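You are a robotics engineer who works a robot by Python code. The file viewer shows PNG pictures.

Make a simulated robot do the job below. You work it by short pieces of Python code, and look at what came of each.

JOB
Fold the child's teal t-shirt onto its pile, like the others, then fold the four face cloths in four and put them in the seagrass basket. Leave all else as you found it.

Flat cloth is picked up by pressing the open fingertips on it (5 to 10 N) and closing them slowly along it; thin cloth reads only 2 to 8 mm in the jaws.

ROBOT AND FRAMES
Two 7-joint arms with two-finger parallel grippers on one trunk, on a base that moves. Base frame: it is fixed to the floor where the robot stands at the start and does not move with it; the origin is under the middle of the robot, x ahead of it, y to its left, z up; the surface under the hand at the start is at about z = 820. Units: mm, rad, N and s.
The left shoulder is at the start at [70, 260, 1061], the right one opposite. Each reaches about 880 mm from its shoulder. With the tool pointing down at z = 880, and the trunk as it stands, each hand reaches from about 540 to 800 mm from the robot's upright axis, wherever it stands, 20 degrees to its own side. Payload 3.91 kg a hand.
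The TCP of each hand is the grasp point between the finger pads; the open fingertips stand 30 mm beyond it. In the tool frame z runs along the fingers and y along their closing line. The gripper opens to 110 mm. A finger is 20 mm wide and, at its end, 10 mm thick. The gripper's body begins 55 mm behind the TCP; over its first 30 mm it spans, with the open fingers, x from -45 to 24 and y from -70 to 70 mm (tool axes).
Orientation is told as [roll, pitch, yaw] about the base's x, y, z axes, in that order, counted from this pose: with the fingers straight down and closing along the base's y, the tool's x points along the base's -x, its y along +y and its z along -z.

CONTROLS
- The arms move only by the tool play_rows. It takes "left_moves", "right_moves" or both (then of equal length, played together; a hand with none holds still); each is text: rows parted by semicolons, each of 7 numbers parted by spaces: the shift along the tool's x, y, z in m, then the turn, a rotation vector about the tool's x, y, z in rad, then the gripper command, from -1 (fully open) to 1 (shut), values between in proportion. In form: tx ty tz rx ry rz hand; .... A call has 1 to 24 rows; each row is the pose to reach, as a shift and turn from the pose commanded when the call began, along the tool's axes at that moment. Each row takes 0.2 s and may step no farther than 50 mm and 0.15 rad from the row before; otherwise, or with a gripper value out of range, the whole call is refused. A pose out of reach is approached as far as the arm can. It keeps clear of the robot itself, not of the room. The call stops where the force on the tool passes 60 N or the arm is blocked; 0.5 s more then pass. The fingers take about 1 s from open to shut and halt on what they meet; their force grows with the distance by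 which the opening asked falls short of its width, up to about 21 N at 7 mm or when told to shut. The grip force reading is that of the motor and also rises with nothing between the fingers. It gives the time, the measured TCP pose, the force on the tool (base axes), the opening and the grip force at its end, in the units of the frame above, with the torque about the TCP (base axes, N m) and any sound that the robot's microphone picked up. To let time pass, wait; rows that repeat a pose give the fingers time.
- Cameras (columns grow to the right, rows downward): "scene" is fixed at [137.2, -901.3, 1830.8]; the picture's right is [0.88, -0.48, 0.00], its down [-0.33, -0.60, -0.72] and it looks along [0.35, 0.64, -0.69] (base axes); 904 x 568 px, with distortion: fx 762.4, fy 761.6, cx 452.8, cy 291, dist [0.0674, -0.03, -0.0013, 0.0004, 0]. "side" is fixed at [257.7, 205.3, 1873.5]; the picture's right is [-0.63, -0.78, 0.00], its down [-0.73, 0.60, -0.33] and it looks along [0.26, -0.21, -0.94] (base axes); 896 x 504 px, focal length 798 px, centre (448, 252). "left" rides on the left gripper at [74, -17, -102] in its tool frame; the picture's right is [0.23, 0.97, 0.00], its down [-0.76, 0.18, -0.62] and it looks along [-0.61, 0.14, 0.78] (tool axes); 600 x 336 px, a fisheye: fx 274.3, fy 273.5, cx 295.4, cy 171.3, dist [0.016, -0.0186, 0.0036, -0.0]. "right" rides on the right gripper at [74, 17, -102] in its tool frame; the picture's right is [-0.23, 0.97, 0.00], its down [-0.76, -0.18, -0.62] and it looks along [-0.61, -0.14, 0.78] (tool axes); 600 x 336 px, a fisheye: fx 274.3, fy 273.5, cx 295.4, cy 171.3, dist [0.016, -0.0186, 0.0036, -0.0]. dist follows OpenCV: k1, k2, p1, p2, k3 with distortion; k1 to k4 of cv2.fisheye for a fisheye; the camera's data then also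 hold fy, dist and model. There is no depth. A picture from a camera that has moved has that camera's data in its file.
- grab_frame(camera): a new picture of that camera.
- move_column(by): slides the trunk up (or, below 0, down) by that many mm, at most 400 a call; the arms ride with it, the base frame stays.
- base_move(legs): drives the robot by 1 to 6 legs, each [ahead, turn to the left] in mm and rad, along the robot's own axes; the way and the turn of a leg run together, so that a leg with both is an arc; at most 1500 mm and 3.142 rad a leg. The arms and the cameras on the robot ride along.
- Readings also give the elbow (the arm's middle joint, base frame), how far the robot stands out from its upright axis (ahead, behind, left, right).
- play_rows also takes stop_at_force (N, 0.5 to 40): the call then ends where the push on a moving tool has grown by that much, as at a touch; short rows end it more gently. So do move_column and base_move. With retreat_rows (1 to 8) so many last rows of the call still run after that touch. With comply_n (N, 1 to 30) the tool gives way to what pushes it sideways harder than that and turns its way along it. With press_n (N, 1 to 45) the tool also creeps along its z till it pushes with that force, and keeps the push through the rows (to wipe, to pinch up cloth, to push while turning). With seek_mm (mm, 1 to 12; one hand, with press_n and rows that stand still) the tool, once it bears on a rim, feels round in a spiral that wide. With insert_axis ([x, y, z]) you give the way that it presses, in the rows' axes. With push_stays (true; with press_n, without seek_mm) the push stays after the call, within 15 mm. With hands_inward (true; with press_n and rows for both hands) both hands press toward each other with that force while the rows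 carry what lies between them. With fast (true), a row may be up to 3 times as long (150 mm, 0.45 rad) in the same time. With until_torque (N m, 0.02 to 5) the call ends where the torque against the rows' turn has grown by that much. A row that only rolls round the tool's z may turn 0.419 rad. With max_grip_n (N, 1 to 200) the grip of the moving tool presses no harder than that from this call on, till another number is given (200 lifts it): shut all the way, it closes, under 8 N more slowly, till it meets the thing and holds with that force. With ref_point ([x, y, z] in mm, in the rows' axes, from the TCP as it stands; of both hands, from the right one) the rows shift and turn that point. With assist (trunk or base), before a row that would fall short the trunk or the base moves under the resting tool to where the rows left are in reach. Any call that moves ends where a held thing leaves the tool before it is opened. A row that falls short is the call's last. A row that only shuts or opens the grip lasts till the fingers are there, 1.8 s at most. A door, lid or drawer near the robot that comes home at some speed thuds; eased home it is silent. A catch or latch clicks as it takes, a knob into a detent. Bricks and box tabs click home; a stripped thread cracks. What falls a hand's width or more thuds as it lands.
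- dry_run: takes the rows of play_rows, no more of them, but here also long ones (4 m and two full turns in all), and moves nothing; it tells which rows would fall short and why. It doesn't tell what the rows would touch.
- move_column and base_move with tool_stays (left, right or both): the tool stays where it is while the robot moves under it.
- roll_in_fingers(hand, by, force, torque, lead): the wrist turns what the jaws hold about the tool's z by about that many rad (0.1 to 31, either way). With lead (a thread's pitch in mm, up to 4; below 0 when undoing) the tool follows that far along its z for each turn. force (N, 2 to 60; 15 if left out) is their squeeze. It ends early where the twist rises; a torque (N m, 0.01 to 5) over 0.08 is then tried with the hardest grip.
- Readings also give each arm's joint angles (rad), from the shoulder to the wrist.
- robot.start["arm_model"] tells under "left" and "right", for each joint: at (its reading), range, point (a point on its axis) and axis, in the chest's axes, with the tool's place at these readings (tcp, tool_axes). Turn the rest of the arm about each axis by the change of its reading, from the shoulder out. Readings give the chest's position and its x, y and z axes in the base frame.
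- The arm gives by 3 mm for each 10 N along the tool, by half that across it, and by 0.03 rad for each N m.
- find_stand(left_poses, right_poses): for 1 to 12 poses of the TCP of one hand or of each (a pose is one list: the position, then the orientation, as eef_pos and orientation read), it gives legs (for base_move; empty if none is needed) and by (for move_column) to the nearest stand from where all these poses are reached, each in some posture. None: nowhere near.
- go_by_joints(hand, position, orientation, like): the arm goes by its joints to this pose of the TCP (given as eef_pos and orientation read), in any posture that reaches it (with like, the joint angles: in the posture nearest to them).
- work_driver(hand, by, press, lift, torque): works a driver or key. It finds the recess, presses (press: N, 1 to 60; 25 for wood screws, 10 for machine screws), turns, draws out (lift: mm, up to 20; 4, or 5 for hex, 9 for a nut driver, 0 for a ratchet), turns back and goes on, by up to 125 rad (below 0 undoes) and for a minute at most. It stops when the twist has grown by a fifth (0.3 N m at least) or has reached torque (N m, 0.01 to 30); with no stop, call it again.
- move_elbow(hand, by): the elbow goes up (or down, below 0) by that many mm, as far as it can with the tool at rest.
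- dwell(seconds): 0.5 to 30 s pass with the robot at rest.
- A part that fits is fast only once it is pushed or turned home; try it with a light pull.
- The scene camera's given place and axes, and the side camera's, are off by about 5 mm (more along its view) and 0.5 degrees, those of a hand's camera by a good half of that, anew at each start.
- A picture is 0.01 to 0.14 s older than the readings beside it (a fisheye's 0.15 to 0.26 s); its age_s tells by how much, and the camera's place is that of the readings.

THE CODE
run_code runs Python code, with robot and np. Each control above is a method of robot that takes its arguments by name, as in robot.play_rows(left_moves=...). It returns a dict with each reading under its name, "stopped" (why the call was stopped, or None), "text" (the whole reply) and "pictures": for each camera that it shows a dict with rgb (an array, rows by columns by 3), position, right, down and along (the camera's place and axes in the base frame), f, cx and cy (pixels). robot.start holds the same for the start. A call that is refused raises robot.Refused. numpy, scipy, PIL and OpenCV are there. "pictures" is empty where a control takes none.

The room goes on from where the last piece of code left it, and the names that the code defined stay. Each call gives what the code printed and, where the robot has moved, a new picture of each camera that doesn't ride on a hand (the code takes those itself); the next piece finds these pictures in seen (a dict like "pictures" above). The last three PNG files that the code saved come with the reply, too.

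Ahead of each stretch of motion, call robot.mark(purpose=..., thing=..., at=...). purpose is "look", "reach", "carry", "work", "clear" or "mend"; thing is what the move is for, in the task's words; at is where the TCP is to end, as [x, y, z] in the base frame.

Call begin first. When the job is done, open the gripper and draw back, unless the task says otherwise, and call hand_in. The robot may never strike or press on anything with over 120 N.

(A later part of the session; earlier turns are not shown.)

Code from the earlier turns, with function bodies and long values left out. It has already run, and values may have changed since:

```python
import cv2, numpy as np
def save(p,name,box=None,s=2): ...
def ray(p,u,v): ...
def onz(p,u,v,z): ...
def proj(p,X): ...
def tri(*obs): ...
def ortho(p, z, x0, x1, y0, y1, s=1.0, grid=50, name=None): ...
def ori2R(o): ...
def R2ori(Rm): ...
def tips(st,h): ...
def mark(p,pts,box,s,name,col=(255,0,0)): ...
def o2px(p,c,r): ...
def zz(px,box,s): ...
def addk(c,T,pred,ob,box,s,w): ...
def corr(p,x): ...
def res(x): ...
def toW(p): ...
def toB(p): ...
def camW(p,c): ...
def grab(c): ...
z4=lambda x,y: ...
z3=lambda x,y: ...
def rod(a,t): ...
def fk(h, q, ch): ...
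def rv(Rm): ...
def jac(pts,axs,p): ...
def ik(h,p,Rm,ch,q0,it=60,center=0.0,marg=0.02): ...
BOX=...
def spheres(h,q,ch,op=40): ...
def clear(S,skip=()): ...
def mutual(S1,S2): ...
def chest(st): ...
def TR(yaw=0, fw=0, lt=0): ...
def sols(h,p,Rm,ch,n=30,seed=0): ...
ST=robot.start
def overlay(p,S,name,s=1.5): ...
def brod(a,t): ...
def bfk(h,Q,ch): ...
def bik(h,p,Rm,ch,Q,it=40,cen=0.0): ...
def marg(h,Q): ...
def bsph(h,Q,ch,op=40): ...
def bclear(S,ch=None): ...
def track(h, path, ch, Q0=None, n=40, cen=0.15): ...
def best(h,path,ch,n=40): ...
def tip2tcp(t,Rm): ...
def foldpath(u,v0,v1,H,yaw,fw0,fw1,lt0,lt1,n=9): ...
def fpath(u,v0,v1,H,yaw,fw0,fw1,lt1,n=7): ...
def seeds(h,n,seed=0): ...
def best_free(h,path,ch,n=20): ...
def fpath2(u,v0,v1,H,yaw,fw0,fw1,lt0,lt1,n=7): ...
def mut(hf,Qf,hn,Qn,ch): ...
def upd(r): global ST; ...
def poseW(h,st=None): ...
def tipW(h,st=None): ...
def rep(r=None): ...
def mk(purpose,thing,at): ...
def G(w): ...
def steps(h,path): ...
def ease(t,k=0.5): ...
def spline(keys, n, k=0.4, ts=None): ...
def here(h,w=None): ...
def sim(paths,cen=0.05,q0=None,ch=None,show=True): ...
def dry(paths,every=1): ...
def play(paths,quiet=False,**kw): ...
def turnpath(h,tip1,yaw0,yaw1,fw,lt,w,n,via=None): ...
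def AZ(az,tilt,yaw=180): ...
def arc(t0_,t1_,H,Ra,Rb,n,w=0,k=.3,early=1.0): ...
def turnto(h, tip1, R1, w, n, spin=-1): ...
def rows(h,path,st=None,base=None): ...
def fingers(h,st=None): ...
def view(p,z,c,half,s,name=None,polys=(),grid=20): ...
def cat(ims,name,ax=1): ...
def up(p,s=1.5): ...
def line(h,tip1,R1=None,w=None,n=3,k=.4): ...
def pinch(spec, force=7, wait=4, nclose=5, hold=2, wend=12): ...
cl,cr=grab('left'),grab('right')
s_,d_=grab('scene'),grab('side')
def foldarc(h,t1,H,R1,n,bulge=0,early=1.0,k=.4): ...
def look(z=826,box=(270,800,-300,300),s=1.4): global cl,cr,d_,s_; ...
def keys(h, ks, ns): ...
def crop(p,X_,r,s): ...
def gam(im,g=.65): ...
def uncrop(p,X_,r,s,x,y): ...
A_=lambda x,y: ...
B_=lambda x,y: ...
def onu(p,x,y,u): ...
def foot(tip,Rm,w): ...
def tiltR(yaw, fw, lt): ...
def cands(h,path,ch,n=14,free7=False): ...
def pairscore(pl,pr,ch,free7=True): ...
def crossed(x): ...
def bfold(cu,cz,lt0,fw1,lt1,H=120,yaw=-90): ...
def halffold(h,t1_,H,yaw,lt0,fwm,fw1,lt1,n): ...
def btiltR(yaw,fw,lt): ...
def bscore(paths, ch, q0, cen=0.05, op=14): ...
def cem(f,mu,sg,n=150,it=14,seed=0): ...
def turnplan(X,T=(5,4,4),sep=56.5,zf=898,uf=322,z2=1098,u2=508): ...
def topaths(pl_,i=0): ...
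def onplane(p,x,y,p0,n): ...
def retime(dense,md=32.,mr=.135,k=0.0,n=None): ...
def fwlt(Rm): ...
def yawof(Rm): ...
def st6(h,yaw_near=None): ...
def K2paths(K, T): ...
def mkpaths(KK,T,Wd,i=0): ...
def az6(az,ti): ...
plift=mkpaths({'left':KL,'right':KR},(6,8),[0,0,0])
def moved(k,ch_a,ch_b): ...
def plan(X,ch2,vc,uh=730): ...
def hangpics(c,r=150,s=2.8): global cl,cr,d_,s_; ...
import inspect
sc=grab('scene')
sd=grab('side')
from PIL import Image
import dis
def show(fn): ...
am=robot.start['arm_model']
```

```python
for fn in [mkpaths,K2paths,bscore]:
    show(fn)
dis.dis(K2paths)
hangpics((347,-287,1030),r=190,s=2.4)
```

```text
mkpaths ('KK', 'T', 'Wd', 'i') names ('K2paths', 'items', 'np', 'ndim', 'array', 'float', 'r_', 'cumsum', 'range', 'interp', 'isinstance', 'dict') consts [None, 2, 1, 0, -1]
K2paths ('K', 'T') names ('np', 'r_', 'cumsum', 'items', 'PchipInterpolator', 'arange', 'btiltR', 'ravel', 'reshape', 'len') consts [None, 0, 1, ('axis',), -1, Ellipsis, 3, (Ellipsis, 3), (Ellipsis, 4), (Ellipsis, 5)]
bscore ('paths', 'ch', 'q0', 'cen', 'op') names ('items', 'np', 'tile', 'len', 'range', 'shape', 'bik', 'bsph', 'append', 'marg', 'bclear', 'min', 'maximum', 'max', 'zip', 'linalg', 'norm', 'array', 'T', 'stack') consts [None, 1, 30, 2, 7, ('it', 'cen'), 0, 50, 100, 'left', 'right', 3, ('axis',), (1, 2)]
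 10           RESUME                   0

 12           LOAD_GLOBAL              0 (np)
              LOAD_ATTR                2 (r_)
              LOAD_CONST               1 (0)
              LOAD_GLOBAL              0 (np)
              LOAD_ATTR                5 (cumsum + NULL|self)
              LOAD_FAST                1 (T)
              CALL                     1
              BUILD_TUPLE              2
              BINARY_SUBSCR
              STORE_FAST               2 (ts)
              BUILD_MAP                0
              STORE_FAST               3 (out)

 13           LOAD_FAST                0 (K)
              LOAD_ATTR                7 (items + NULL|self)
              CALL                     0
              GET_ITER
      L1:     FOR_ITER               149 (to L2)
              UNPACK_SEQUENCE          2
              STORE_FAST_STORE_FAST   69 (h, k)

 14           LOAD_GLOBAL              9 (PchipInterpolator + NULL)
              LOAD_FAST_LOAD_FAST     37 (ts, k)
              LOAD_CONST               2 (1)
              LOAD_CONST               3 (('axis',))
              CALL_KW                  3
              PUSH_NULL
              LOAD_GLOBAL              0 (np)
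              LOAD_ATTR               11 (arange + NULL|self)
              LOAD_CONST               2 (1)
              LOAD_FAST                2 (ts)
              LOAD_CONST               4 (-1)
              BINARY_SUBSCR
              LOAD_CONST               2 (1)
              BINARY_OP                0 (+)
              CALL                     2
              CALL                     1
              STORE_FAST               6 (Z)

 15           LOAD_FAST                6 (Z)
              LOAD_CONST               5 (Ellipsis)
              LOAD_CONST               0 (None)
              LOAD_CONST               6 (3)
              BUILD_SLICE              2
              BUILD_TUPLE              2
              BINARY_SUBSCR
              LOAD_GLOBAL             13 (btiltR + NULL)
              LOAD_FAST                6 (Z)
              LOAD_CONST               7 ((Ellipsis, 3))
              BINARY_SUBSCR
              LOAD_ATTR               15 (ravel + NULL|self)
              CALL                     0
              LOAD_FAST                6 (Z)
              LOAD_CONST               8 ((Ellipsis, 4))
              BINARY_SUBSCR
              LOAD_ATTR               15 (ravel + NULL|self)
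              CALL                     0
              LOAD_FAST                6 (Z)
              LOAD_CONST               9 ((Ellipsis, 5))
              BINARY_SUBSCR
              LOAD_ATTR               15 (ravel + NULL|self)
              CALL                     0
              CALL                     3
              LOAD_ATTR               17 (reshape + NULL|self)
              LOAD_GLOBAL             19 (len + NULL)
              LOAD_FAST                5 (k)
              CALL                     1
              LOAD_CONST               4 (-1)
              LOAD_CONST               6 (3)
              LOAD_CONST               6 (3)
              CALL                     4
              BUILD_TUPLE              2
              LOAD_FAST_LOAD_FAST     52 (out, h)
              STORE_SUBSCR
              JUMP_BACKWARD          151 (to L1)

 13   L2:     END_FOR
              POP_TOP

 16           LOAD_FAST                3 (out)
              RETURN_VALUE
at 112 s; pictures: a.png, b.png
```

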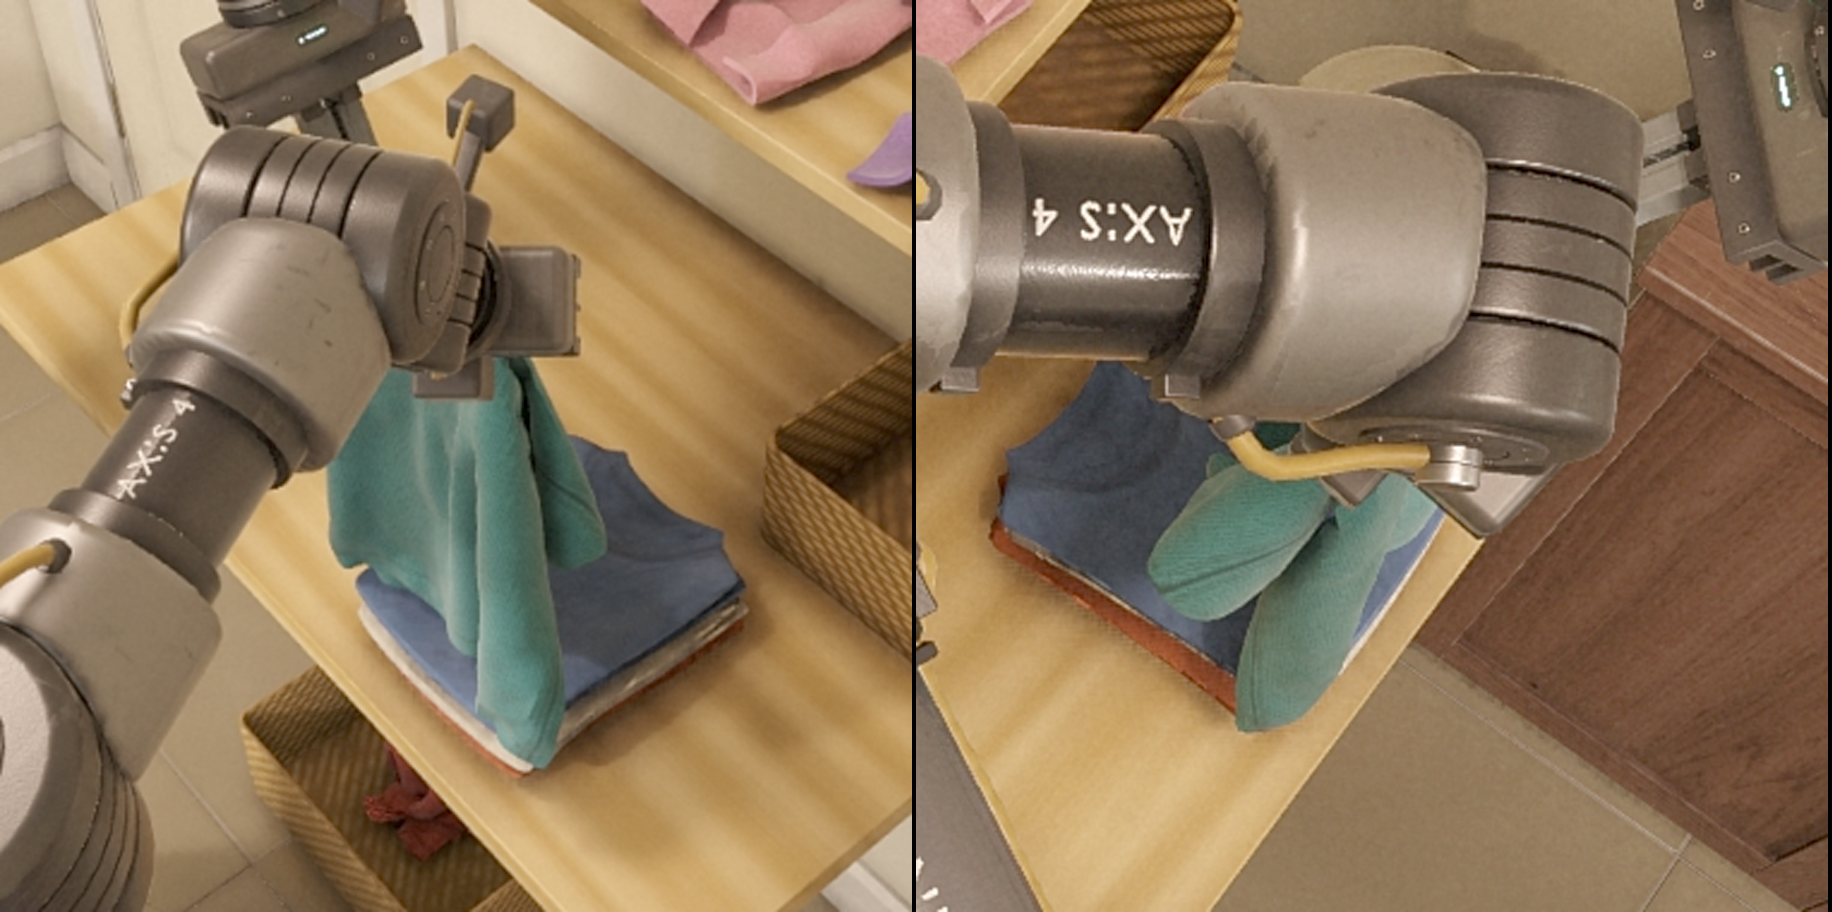

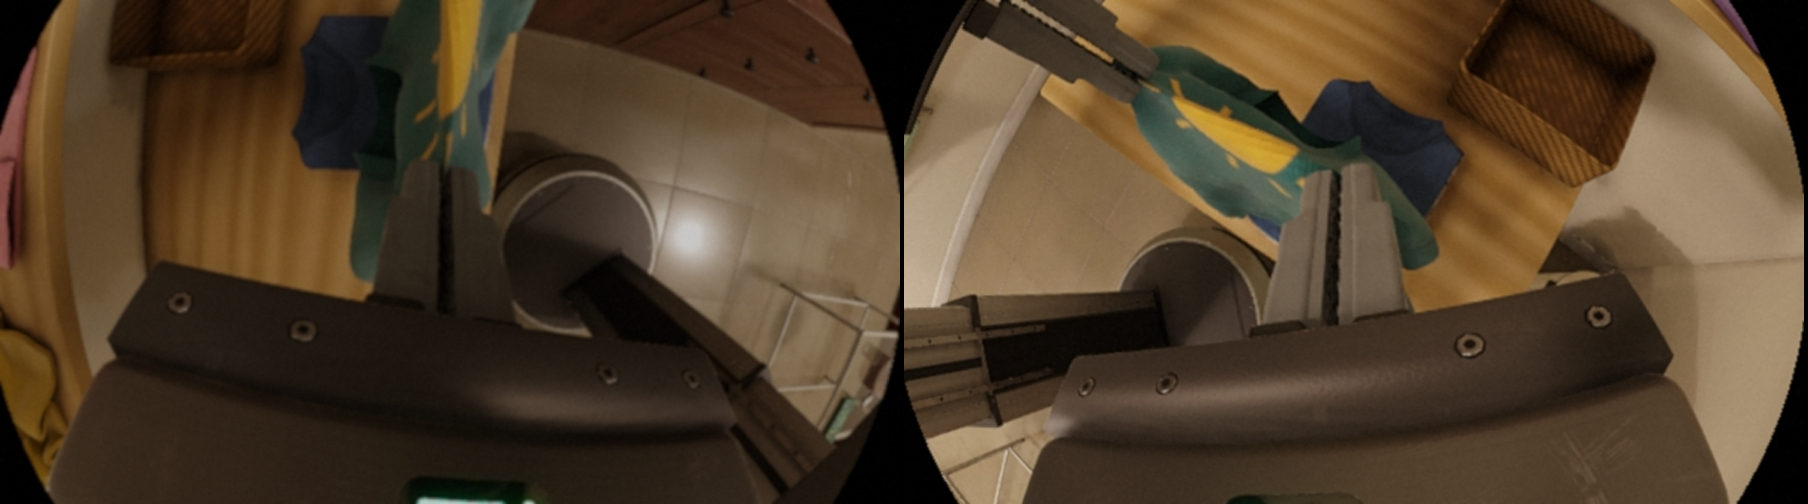

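```python
ch0=chest(ST); ch1=ch0.copy(); ch1[3]=0
q0={h:np.array(ST[h+'_joint angles']) for h in ['left','right']}
kL=moved(st6('left'),ch0,ch1); kR=moved(st6('right'),ch0,ch1)
print(kL,kR)
K={'left':np.array([[kL,kL+[10,0,0,0,0,0]]]),'right':np.array([[kR,kR+[10,0,0,0,0,0]]])}
r=bscore(K2paths(K,[2]),ch1,q0)
print(type(r),r)
dis.dis(bscore)
```

```text
LOAD_ATTR               25 (maximum + NULL|self)
                LOAD_GLOBAL              2 (np)
                LOAD_ATTR               27 (max + NULL|self)
                LOAD_FAST               14 (E)
                LOAD_CONST               6 (0)
                CALL                     2
                LOAD_CONST               3 (2)
                BINARY_OP               10 (-)
                LOAD_CONST               6 (0)
                CALL                     2
                LOAD_CONST               7 (50)
                BINARY_OP               11 (/)
                BINARY_OP               10 (-)
                LOAD_GLOBAL              2 (np)
                LOAD_ATTR               23 (min + NULL|self)
                LOAD_FAST               13 (C)
                LOAD_CONST               6 (0)
                CALL                     2
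                LOAD_CONST               8 (100)
                BINARY_OP               11 (/)
                BUILD_LIST               2
                BINARY_OP               13 (+=)
                STORE_FAST               6 (sc_)
                EXTENDED_ARG             1
                JUMP_BACKWARD          361 (to L1)

   9    L4:     END_FOR
                POP_TOP

  15            LOAD_GLOBAL              7 (len + NULL)
                LOAD_FAST                5 (S)
                CALL                     1
                LOAD_CONST               3 (2)
                COMPARE_OP              88 (bool(==))
                POP_JUMP_IF_FALSE      178 (to L9)

  16            LOAD_FAST                6 (sc_)
                LOAD_ATTR               17 (append + NULL|self)
                LOAD_GLOBAL              2 (np)
                LOAD_ATTR               23 (min + NULL|self)
                LOAD_GLOBAL             29 (zip + NULL)
                LOAD_FAST                5 (S)
                LOAD_CONST               9 ('left')
                BINARY_SUBSCR
                LOAD_FAST                5 (S)
                LOAD_CONST              10 ('right')
                BINARY_SUBSCR
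                CALL                     2
                GET_ITER
                LOAD_FAST_AND_CLEAR     18 (A)
                LOAD_FAST_AND_CLEAR     19 (B)
                SWAP                     3
        L5:     BUILD_LIST               0
                SWAP                     2
                GET_ITER
        L6:     FOR_ITER               108 (to L7)
                UNPACK_SEQUENCE          2
                STORE_FAST              18 (A)
                STORE_FAST              19 (B)
                LOAD_GLOBAL              2 (np)
                LOAD_ATTR               30 (linalg)
                LOAD_ATTR               33 (norm + NULL|self)
                LOAD_FAST               18 (A)
                LOAD_CONST               0 (None)
                LOAD_CONST               0 (None)
                BUILD_SLICE              2
                LOAD_CONST               0 (None)
                LOAD_CONST               0 (None)
                BUILD_SLICE              2
                LOAD_CONST               0 (None)
                LOAD_CONST               0 (None)
                LOAD_CONST              11 (3)
                BUILD_SLICE              2
                BUILD_TUPLE              4
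                BINARY_SUBSCR
                LOAD_FAST               19 (B)
                LOAD_CONST               0 (None)
                LOAD_CONST               0 (None)
                BUILD_SLICE              2
                LOAD_CONST               0 (None)
                LOAD_CONST               0 (None)
                LOAD_CONST               0 (None)
                BUILD_SLICE              2
                LOAD_CONST               0 (None)
                LOAD_CONST              11 (3)
                BUILD_SLICE              2
                BUILD_TUPLE              4
                BINARY_SUBSCR
                BINARY_OP               10 (-)
                LOAD_CONST              11 (3)
                LOAD_CONST              12 (('axis',))
                CALL_KW                  2
                LOAD_FAST               18 (A)
                LOAD_CONST               0 (None)
                LOAD_CONST               0 (None)
                BUILD_SLICE              2
                LOAD_CONST               0 (None)
                LOAD_CONST               0 (None)
                BUILD_SLICE              2
                LOAD_CONST               0 (None)
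                LOAD_CONST              11 (3)
                BUILD_TUPLE              4
                BINARY_SUBSCR
                BINARY_OP               10 (-)
                LOAD_FAST               19 (B)
                LOAD_CONST               0 (None)
                LOAD_CONST               0 (None)
                BUILD_SLICE              2
                LOAD_CONST               0 (None)
                LOAD_CONST               0 (None)
                LOAD_CONST               0 (None)
                BUILD_SLICE              2
                LOAD_CONST              11 (3)
                BUILD_TUPLE              4
                BINARY_SUBSCR
                BINARY_OP               10 (-)
                LOAD_ATTR               23 (min + NULL|self)
                LOAD_CONST              13 ((1, 2))
                CALL                     1
                LIST_APPEND              2
                JUMP_BACKWARD          110 (to L6)
        L7:     END_FOR
                POP_TOP
        L8:     SWAP                     3
                STORE_FAST              19 (B)
                STORE_FAST              18 (A)
                LOAD_CONST               6 (0)
                CALL                     2
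                LOAD_CONST               8 (100)
                BINARY_OP               11 (/)
                CALL                     1
                POP_TOP

  17    L9:     LOAD_GLOBAL              2 (np)
                LOAD_ATTR               35 (array + NULL|self)
                LOAD_FAST                6 (sc_)
                CALL                     1
                LOAD_ATTR               36 (T)
                LOAD_FAST                7 (Qs)
                LOAD_ATTR                1 (items + NULL|self)
                CALL                     0
                GET_ITER
                LOAD_FAST_AND_CLEAR      8 (h)
                LOAD_FAST_AND_CLEAR     20 (v)
                SWAP                     3
       L10:     BUILD_MAP                0
                SWAP                     2
                GET_ITER
       L11:     FOR_ITER                29 (to L12)
                UNPACK_SEQUENCE          2
                STORE_FAST               8 (h)
                STORE_FAST              20 (v)
                LOAD_FAST                8 (h)
                LOAD_GLOBAL              2 (np)
                LOAD_ATTR               39 (stack + NULL|self)
                LOAD_FAST               20 (v)
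                LOAD_CONST               1 (1)
                CALL                     2
                MAP_ADD                  2
                JUMP_BACKWARD           31 (to L11)
       L12:     END_FOR
                POP_TOP
       L13:     SWAP                     3
                STORE_FAST              20 (v)
                STORE_FAST               8 (h)
                BUILD_TUPLE              2
                RETURN_VALUE

  --   L14:     SWAP                     2
                POP_TOP

  16            SWAP                     3
                STORE_FAST              19 (B)
                STORE_FAST              18 (A)
                RERAISE                  0

  --   L15:     SWAP                     2
                POP_TOP

  17            SWAP                     3
                STORE_FAST              20 (v)
                STORE_FAST               8 (h)
                RERAISE                  0
ExceptionTable:
  L5 to L8 -> L14 [7]
  L10 to L13 -> L15 [4]
at 112 s; pictures: none, as the robot has not moved
```

```python
def opt(KK,SG,T,ch=None,q0=None,reg=0.01,cap=(0.3,0.25,0.25),n=120,it=12,op=14,cen=0.03,seed=0,extra=None,show=True):
    ch=chest(ST) if ch is None else ch
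    q0={h:np.array(ST[h+'_joint angles']) for h in KK} if q0 is None else q0
    hs=list(KK); K0={h:np.array(KK[h],float) for h in hs}; S_={h:np.broadcast_to(np.array(SG[h],float),K0[h].shape).copy() for h in hs}
    idx={h:np.nonzero(S_[h].ravel())[0] for h in hs}
    mu=np.concatenate([K0[h].ravel()[idx[h]] for h in hs]); sg=np.concatenate([S_[h].ravel()[idx[h]] for h in hs])
    def build(X):
        o={};p=0
        for h in hs:
            k=np.tile(K0[h].ravel(),(len(X),1)); k[:,idx[h]]=X[:,p:p+len(idx[h])]; p+=len(idx[h])
            k=k.reshape(len(X),-1,6); k[...,4:]=np.clip(k[...,4:],-86,86); o[h]=k
        return o
    caps=np.array(list(cap[:2])*len(hs)+([cap[2]] if len(hs)==2 else []))
    def f(X):
        k=build(X); s,Q=bscore(K2paths(k,T),ch,q0,cen,op)
        d=np.minimum(s-caps,0)
        v=d.min(1)+0.3*d.sum(1)-reg*(((X-mu)/sg)**2).mean(1)
        if extra: v=v+extra(k,Q)
        return v
    b=cem(f,mu,sg,n=n,it=it,seed=seed)
    x=b[1]; k=build(x[None]); s,Q=bscore(K2paths(k,T),ch,q0,cen,op)
    if show:
        print('score',round(float(b[0]),3),s.round(2))
        for h in hs: print(h,k[h][0].round(0).tolist(),'endq',Q[h][0,-1].round(2))
    return {h:k[h][0] for h in hs},{h:Q[h][0,-1] for h in hs}
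print(kL,kR)
vc=5
def pr2(u,z,a,b,v=vc,sep=108): return [u,v+sep/2,z]+list(a),[u,v-sep/2,z]+list(b)
ks=[pr2(475,1135,(110,35,-22),(-135,42,25),v=45),pr2(592,1098,(120,58,-25),(-140,58,25)),pr2(500,1010,(110,45,-25),(-135,45,25)),pr2(400,905,(100,20,-25),(-135,30,25)),pr2(322,845,(95,8,-24),(-135,15,25))]
KK={'left':[kL]+[k[0] for k in ks],'right':[kR]+[k[1] for k in ks]}
sg=[[0]*6]+[[0,0,0,12,8,7]]*5
T=[5,4,4,4,4]
import time;t0=time.time()
K1,qe=opt(KK,{'left':sg,'right':sg},T,ch=ch1,q0=q0,cap=(0.3,0.25,0.2))
print(time.time()-t0)
```

```text
[ 394.87  128.38 1175.63  129.11   18.47  -13.27] [ 473.72   54.02 1175.27  -89.78    7.49   41.58]
Traceback (most recent call last):
  File "code73", line 34, in <module>
    K1,qe=opt(KK,{'left':sg,'right':sg},T,ch=ch1,q0=q0,cap=(0.3,0.25,0.2))
          ~~~^^^^^^^^^^^^^^^^^^^^^^^^^^^^^^^^^^^^^^^^^^^^^^^^^^^^^^^^^^^^^
  File "code73", line 20, in opt
    b=cem(f,mu,sg,n=n,it=it,seed=seed)
  File "code47", line 41, in cem
    Xs=mu+sg*rs.randn(n,len(mu)); Xs[0]=mu; F,det=f(Xs); i=np.argsort(-F)[:max(8,n//8)]
                                            ^^^^^
ValueError: too many values to unpack (expected 2)
at 112 s; pictures: none, as the robot has not moved
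```

```python
def cem2(f,mu,sg,n=120,it=12,seed=0):
    rs=np.random.RandomState(seed); mu=np.array(mu,float); sg=np.array(sg,float); best=(-1e9,mu.copy())
    for i in range(it):
        X=mu+sg*rs.randn(n,len(mu)); X[0]=mu; X[1]=best[1]; F=f(X); j=np.argsort(-F)[:max(8,n//8)]
        if F[j[0]]>best[0]: best=(F[j[0]],X[j[0]].copy())
        mu=X[j].mean(0); sg=0.55*sg+0.45*X[j].std(0)
    return best
def opt(KK,SG,T,ch=None,q0=None,reg=0.01,cap=(0.3,0.25,0.25),n=120,it=12,op=14,cen=0.03,seed=0,extra=None,show=True):
    ch=chest(ST) if ch is None else ch
    q0={h:np.array(ST[h+'_joint angles']) for h in KK} if q0 is None else q0
    hs=list(KK); K0={h:np.array(KK[h],float) for h in hs}; S_={h:np.broadcast_to(np.array(SG[h],float),K0[h].shape).copy() for h in hs}
    idx={h:np.nonzero(S_[h].ravel())[0] for h in hs}
    mu=np.concatenate([K0[h].ravel()[idx[h]] for h in hs]); sg=np.concatenate([S_[h].ravel()[idx[h]] for h in hs])
    def build(X):
        o={};p=0
        for h in hs:
            k=np.tile(K0[h].ravel(),(len(X),1)); k[:,idx[h]]=X[:,p:p+len(idx[h])]; p+=len(idx[h])
            k=k.reshape(len(X),-1,6); k[...,4:]=np.clip(k[...,4:],-86,86); o[h]=k
        return o
    caps=np.array(list(cap[:2])*len(hs)+([cap[2]] if len(hs)==2 else []))
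    def f(X):
        k=build(X); s,Q=bscore(K2paths(k,T),ch,q0,cen,op)
        d=np.minimum(s-caps,0)
        v=d.min(1)+0.3*d.sum(1)-reg*(((X-mu)/sg)**2).mean(1)
        if extra: v=v+extra(k,Q)
        return v
    b=cem2(f,mu,sg,n=n,it=it,seed=seed)
    x=b[1]; k=build(x[None]); s,Q=bscore(K2paths(k,T),ch,q0,cen,op)
    if show:
        print('score',round(float(b[0]),3),s.round(2))
        for h in hs: print(h,k[h][0].round(0).astype(int).tolist(),'endq',Q[h][0,-1].round(2))
    return {h:k[h][0] for h in hs},{h:Q[h][0,-1] for h in hs}
t0=time.time()
K1,qe=opt(KK,{'left':sg,'right':sg},T,ch=ch1,q0=q0,cap=(0.3,0.25,0.2))
print(time.time()-t0)
pp=mkpaths(K1,T,[0]*6)
sim(pp,0.03,q0,ch1)
```

```text
score -0.001 [[0.41 0.32 0.37 0.26 0.32]]
left [[395, 128, 1176, 129, 18, -13], [475, 99, 1135, 111, 34, -24], [592, 59, 1098, 122, 60, -29], [500, 59, 1010, 110, 45, -25], [400, 59, 905, 101, 21, -24], [322, 59, 845, 96, 7, -26]] endq [ 1.25  0.4  -2.16  1.91 -0.43 -0.5  -1.86]
right [[474, 54, 1175, -90, 7, 42], [475, -9, 1135, -136, 38, 28], [592, -49, 1098, -146, 71, 25], [500, -49, 1010, -134, 46, 25], [400, -49, 905, -137, 29, 24], [322, -49, 845, -135, 16, 25]] endq [ 1.23  0.4  -2.23  1.98 -0.31 -0.73 -1.25]
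4.962579727172852
left end q [ 1.25  0.4  -2.16  1.91 -0.44 -0.5  -1.86] margin 0.21 at 0 clear 32.0 8 (32, 'shelf/body') err 0.0 at 9
right end q [ 1.23  0.4  -2.23  1.98 -0.31 -0.73 -1.26] margin 0.19 at 5 clear 26.0 8 (26, 'shelf/body') err 0.0 at 6
 mutual (32, 'body/body')
at 112 s; pictures: none, as the robot has not moved
```

```python
for a_ in np.linspace(ch0[3],0,6):
    c_=ch0.copy(); c_[3]=a_
    print(round(a_,2),[clear(bsph(h,q0[h][None],c_,14)[0]) for h in ['left','right']])
mk('mend','teal t-shirt',(395,128,1206))
r=robot.base_move(legs=[[0,float(-ch0[3])]]); upd(r); rep()
KK={'left':[st6('left',129)]+K1['left'][1:].tolist(),'right':[st6('right',-90)]+K1['right'][1:].tolist()}
pp=mkpaths({h:np.array(KK[h]) for h in KK},T,[0]*6)
print([steps(h,pp[h]) for h in pp]); sim(pp,0.03)
hangpics((430,90,1030),r=200,s=2.2)
```

```text
-0.78 [(168, 'shelf/body'), (221, 'shelf/body')]
-0.63 [(148, 'shelf/body'), (164, 'shelf/body')]
-0.47 [(138, 'shelf/body'), (119, 'shelf/body')]
-0.31 [(137, 'shelf/body'), (84, 'shelf/body')]
-0.16 [(149, 'shelf/body'), (63, 'shelf/body')]
0.0 [(192, 'yellow/cam'), (54, 'shelf/body')]
t 114.9 stopped None chest [ -67.7    6.5 1360.1] -0.3
  left tip [ 395.5  124.  1175.5] z [ 0.31 -0.22 -0.93] y [-0.76 -0.64 -0.1 ] op 2.6 gf 2.6 F [ 0.7 -0.4  0. ] q [ 2.09  0.47 -1.9   2.32 -1.06 -0.08 -0.62] (190, 'yellow/cam')
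  right tip [ 473.9   49.9 1176.1] z [ 0.1   0.66 -0.74] y [ 0.99 -0.04  0.1 ] op 2.3 gf 4.0 F [ 0.4  0.  -0.6] q [ 1.54  0.37 -1.37  1.74 -1.03  0.03 -1.76] (55, 'shelf/body')
[(np.float64(39.9), np.float64(0.147)), (np.float64(40.6), np.float64(0.21))]
left end q [ 1.25  0.41 -2.16  1.92 -0.44 -0.5  -1.86] margin 0.2 at 0 clear 32.0 8 (32, 'shelf/body') err 0.0 at 9
right end q [ 1.22  0.39 -2.22  1.98 -0.32 -0.73 -1.26] margin 0.2 at 5 clear 26.0 8 (26, 'shelf/body') err 0.0 at 6
 mutual (32, 'body/body')
at 117 s; pictures: scene, side, a.png, b.png
```

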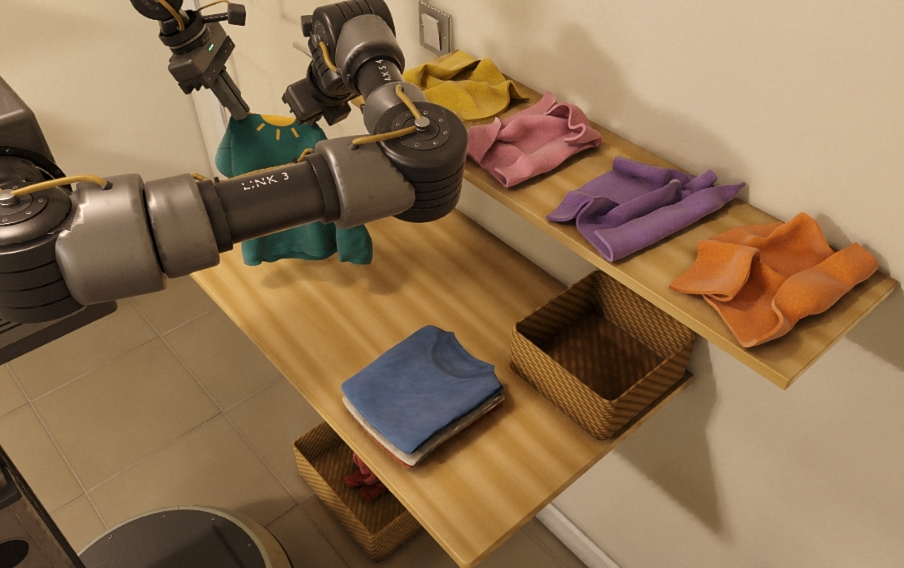

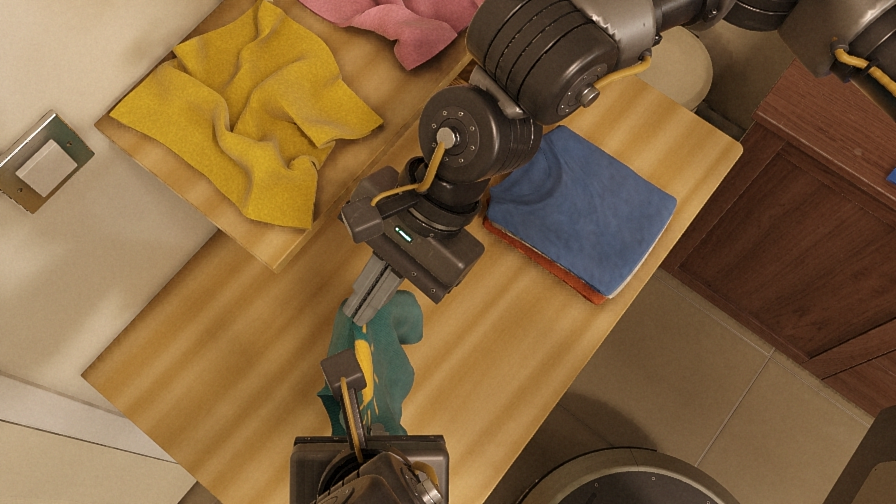

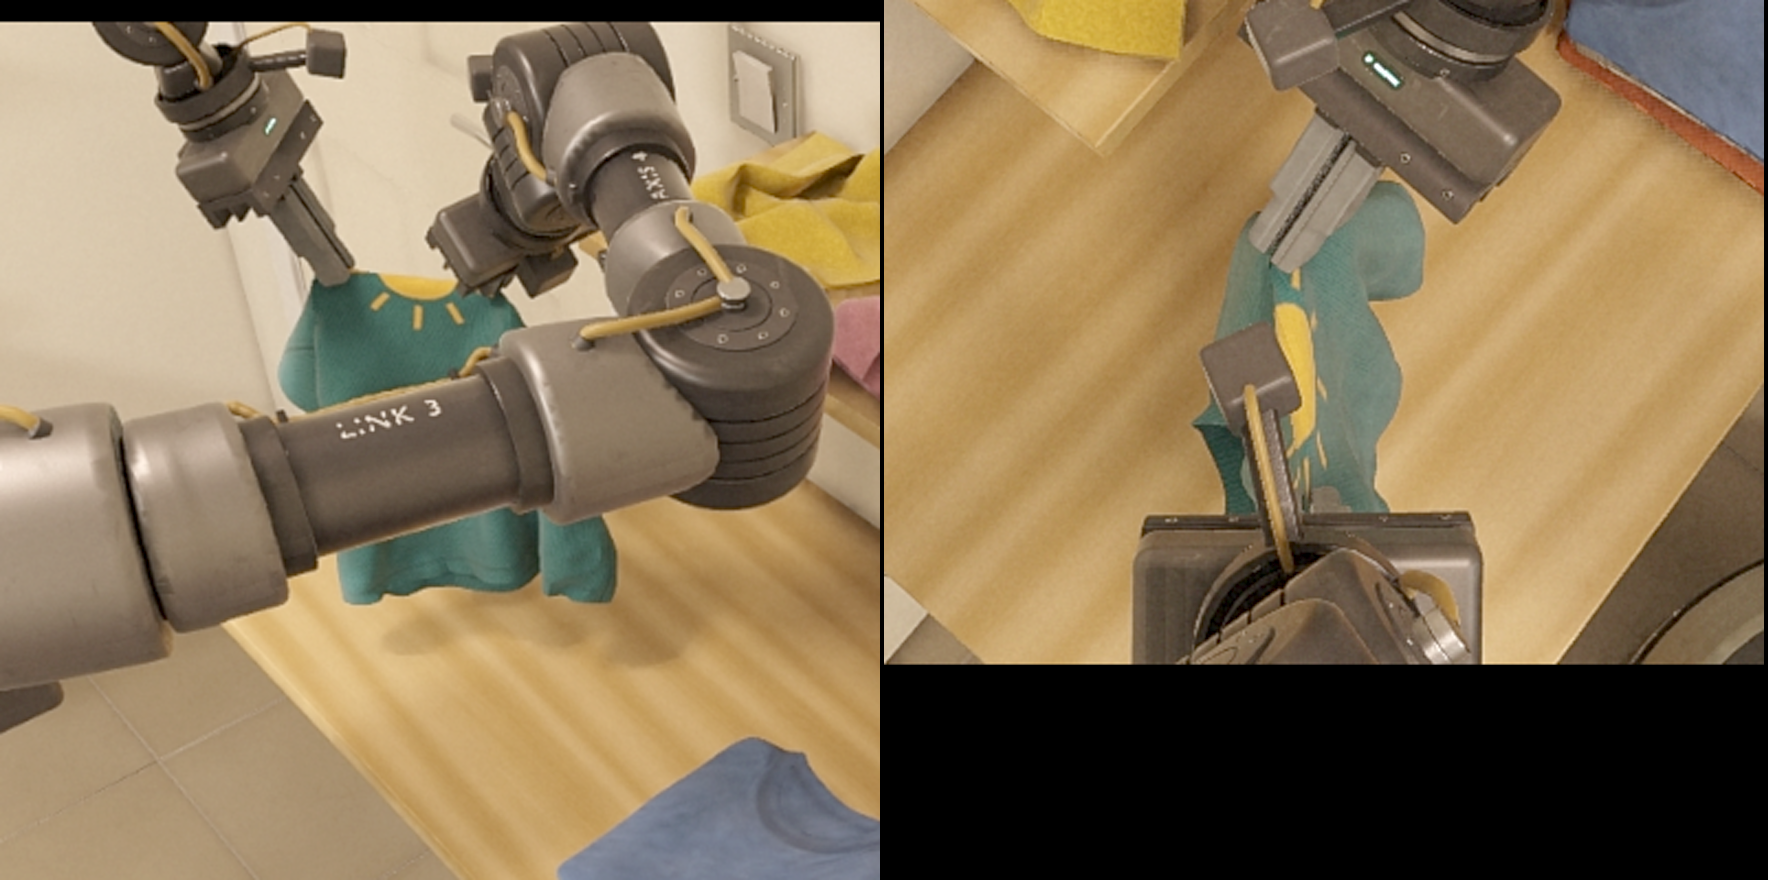

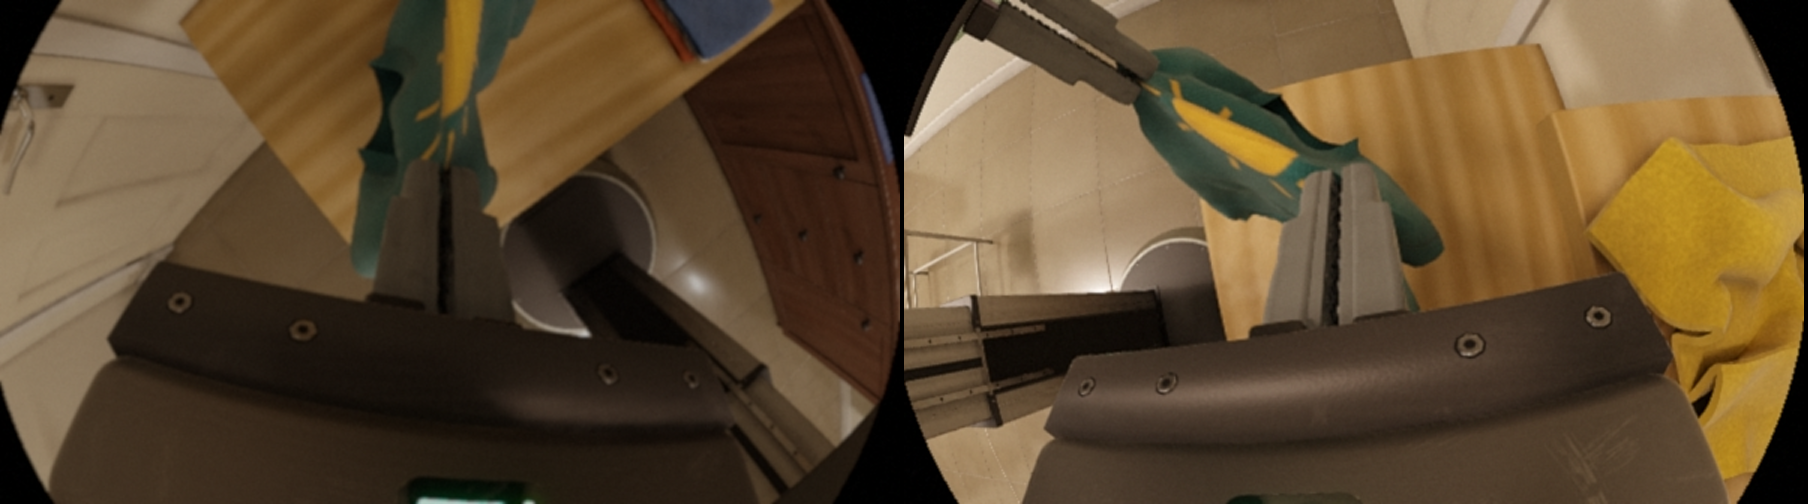

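```python
KA={h:np.array(KK[h]) for h in KK}
KA['left'][2,2]=KA['right'][2,2]=1100
pp=mkpaths({h:KA[h][:3] for h in KA},[8,6],[0]*3)
print([steps(h,pp[h]) for h in pp]); sim(pp,0.03); dry(pp)
```

```text
[(np.float64(24.7), np.float64(0.097)), (np.float64(28.4), np.float64(0.133))]
left end q [ 1.59  0.39 -1.97  1.87 -0.46 -1.   -1.55] margin 0.2 at 0 clear 32.0 13 (32, 'shelf/body') err 0.0 at 13
right end q [ 1.61  0.25 -2.15  1.86 -0.37 -1.3  -1.12] margin 0.21 at 9 clear 26.0 13 (26, 'shelf/body') err 0.0 at 11
 mutual (32, 'body/body')
dry: every row is in reach
at 118 s; pictures: scene, side
```

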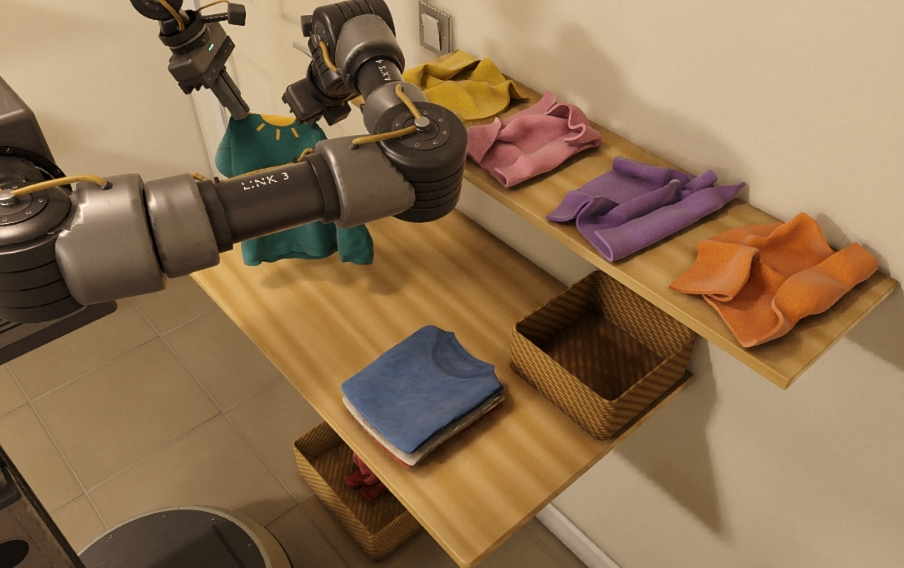

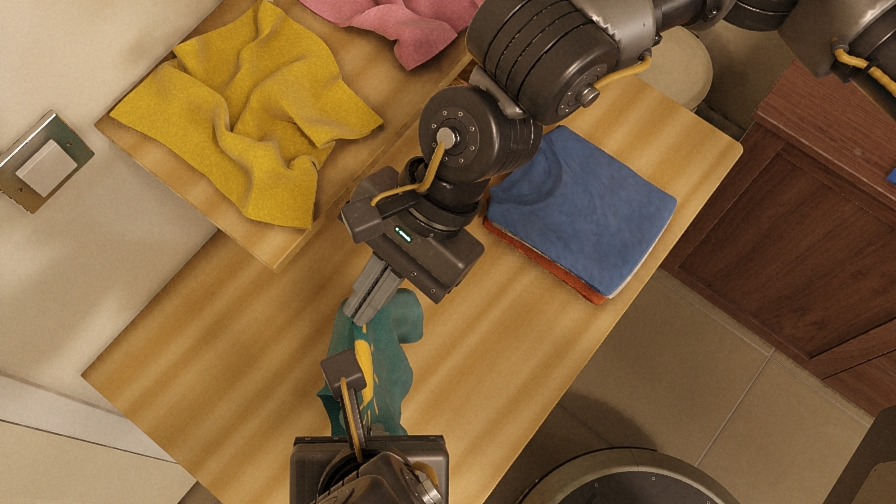

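```python
mk('mend','teal t-shirt',(570,59,1112))
play(pp)
hangpics((580,5,930),r=170,s=2.6)
```

```text
t 121.4 stopped None chest [ -67.4    9.  1360.7] -0.4
  left tip [ 592.1   60.8 1099.6] z [ 0.83 -0.27 -0.49] y [-0.54 -0.63 -0.56] op 2.7 gf 2.7 F [ 0.7  0.  -0.2] q [ 1.59  0.39 -1.98  1.87 -0.45 -1.   -1.55] (32, 'shelf/body')
  right tip [ 592.9  -47.4 1100.5] z [ 0.94  0.15 -0.32] y [ 0.28 -0.87  0.41] op 2.3 gf 3.9 F [-0.  -0.1 -0.5] q [ 1.64  0.23 -2.18  1.86 -0.42 -1.3  -1.03] (25, 'shelf/body')
at 123 s; pictures: scene, side, a.png, b.png
```

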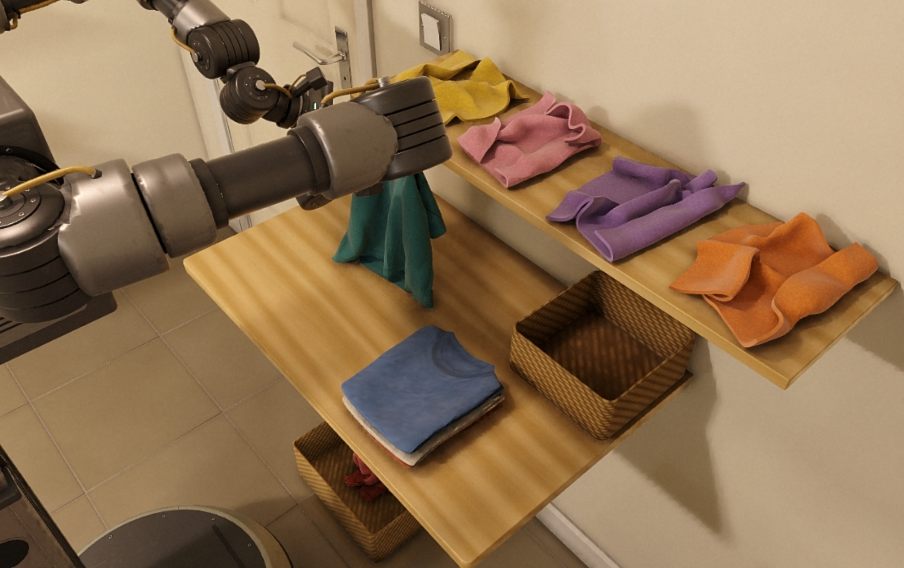

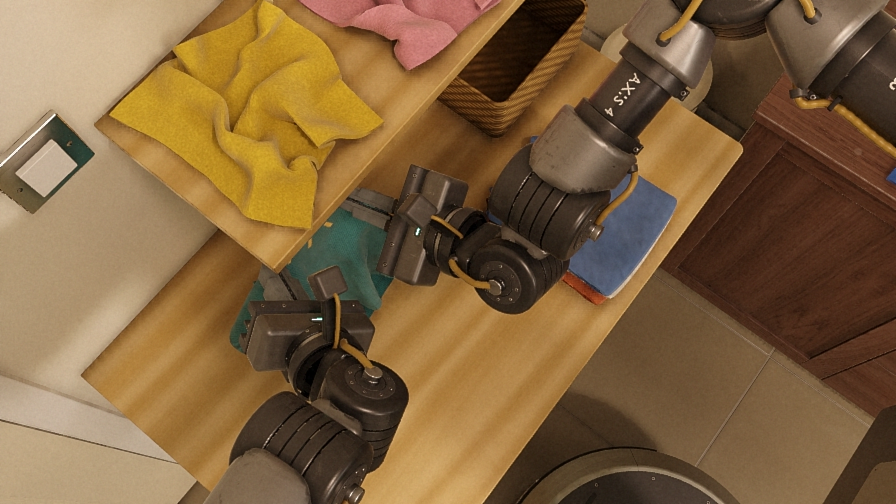

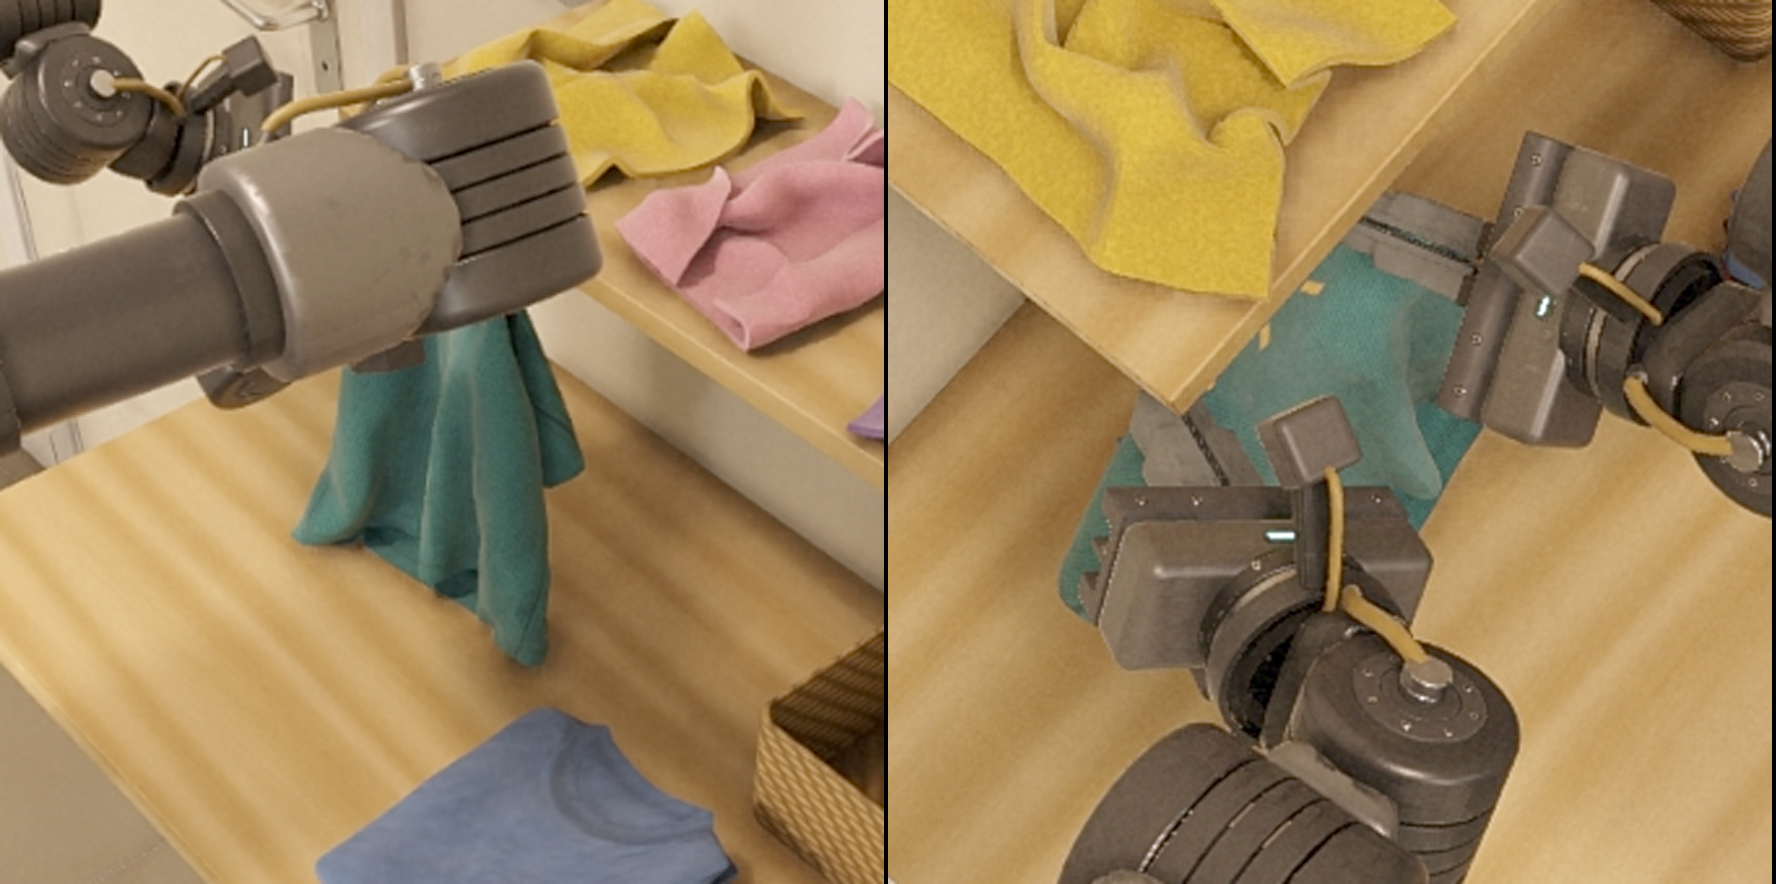

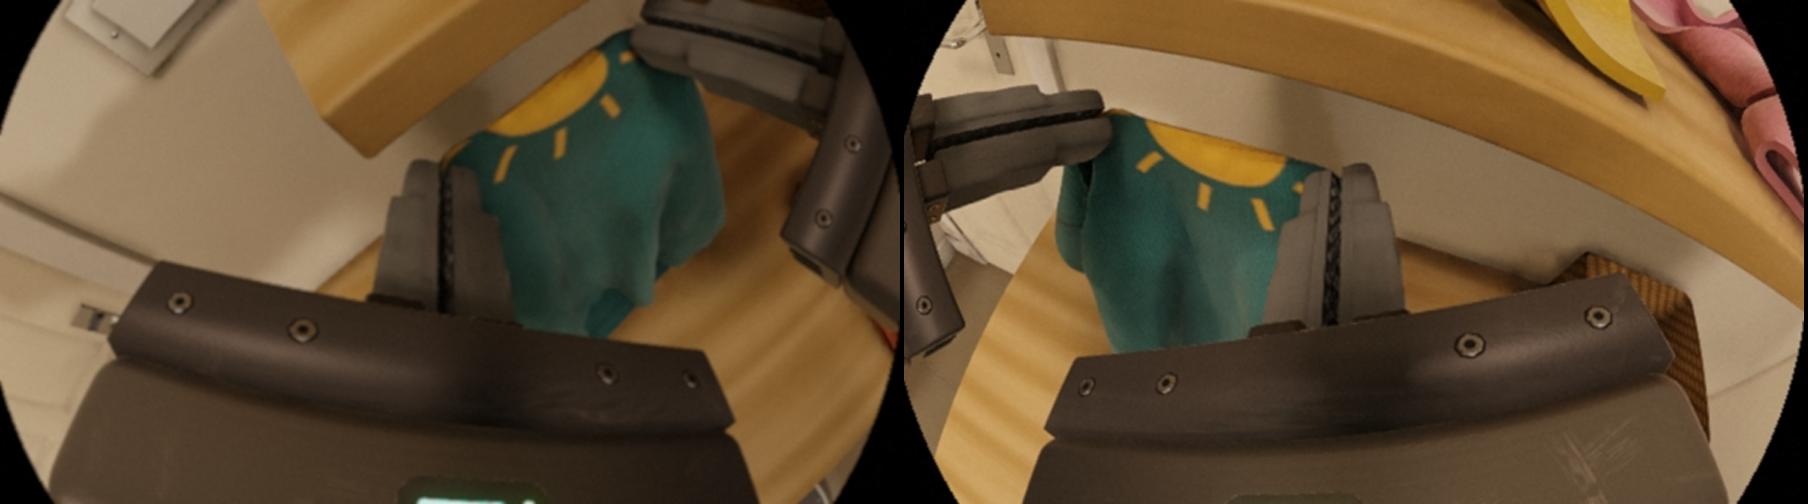

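```python
for p_ in [(333,260),(357,262),(378,274),(410,293),(430,308)]:
    print(p_,onz(s_,p_,823).round(0) if True else '')
Image.fromarray(s_['rgb'][170:330,310:470]).resize((1120,1120),Image.LANCZOS).save('a.png')
```

```text
Traceback (most recent call last):
  File "code78", line 2, in <module>
    print(p_,onz(s_,p_,823).round(0) if True else '')
             ~~~^^^^^^^^^^^
TypeError: onz() missing 1 required positional argument: 'z'
at 123 s; pictures: none, as the robot has not moved
```

```python
for p_ in [(333,260),(357,262),(378,274),(410,293),(430,308)]:
    print(p_,np.round(onz(s_,*p_,823)))
Image.fromarray(s_['rgb'][170:330,310:470]).resize((1120,1120),Image.LANCZOS).save('a.png')
```

```text
(333, 260) [501.  97. 823.]
(357, 262) [533.  61. 823.]
(378, 274) [543.   6. 823.]
(410, 293) [556. -76. 823.]
(430, 308) [ 559. -131.  823.]
at 123 s; pictures: a.png
```

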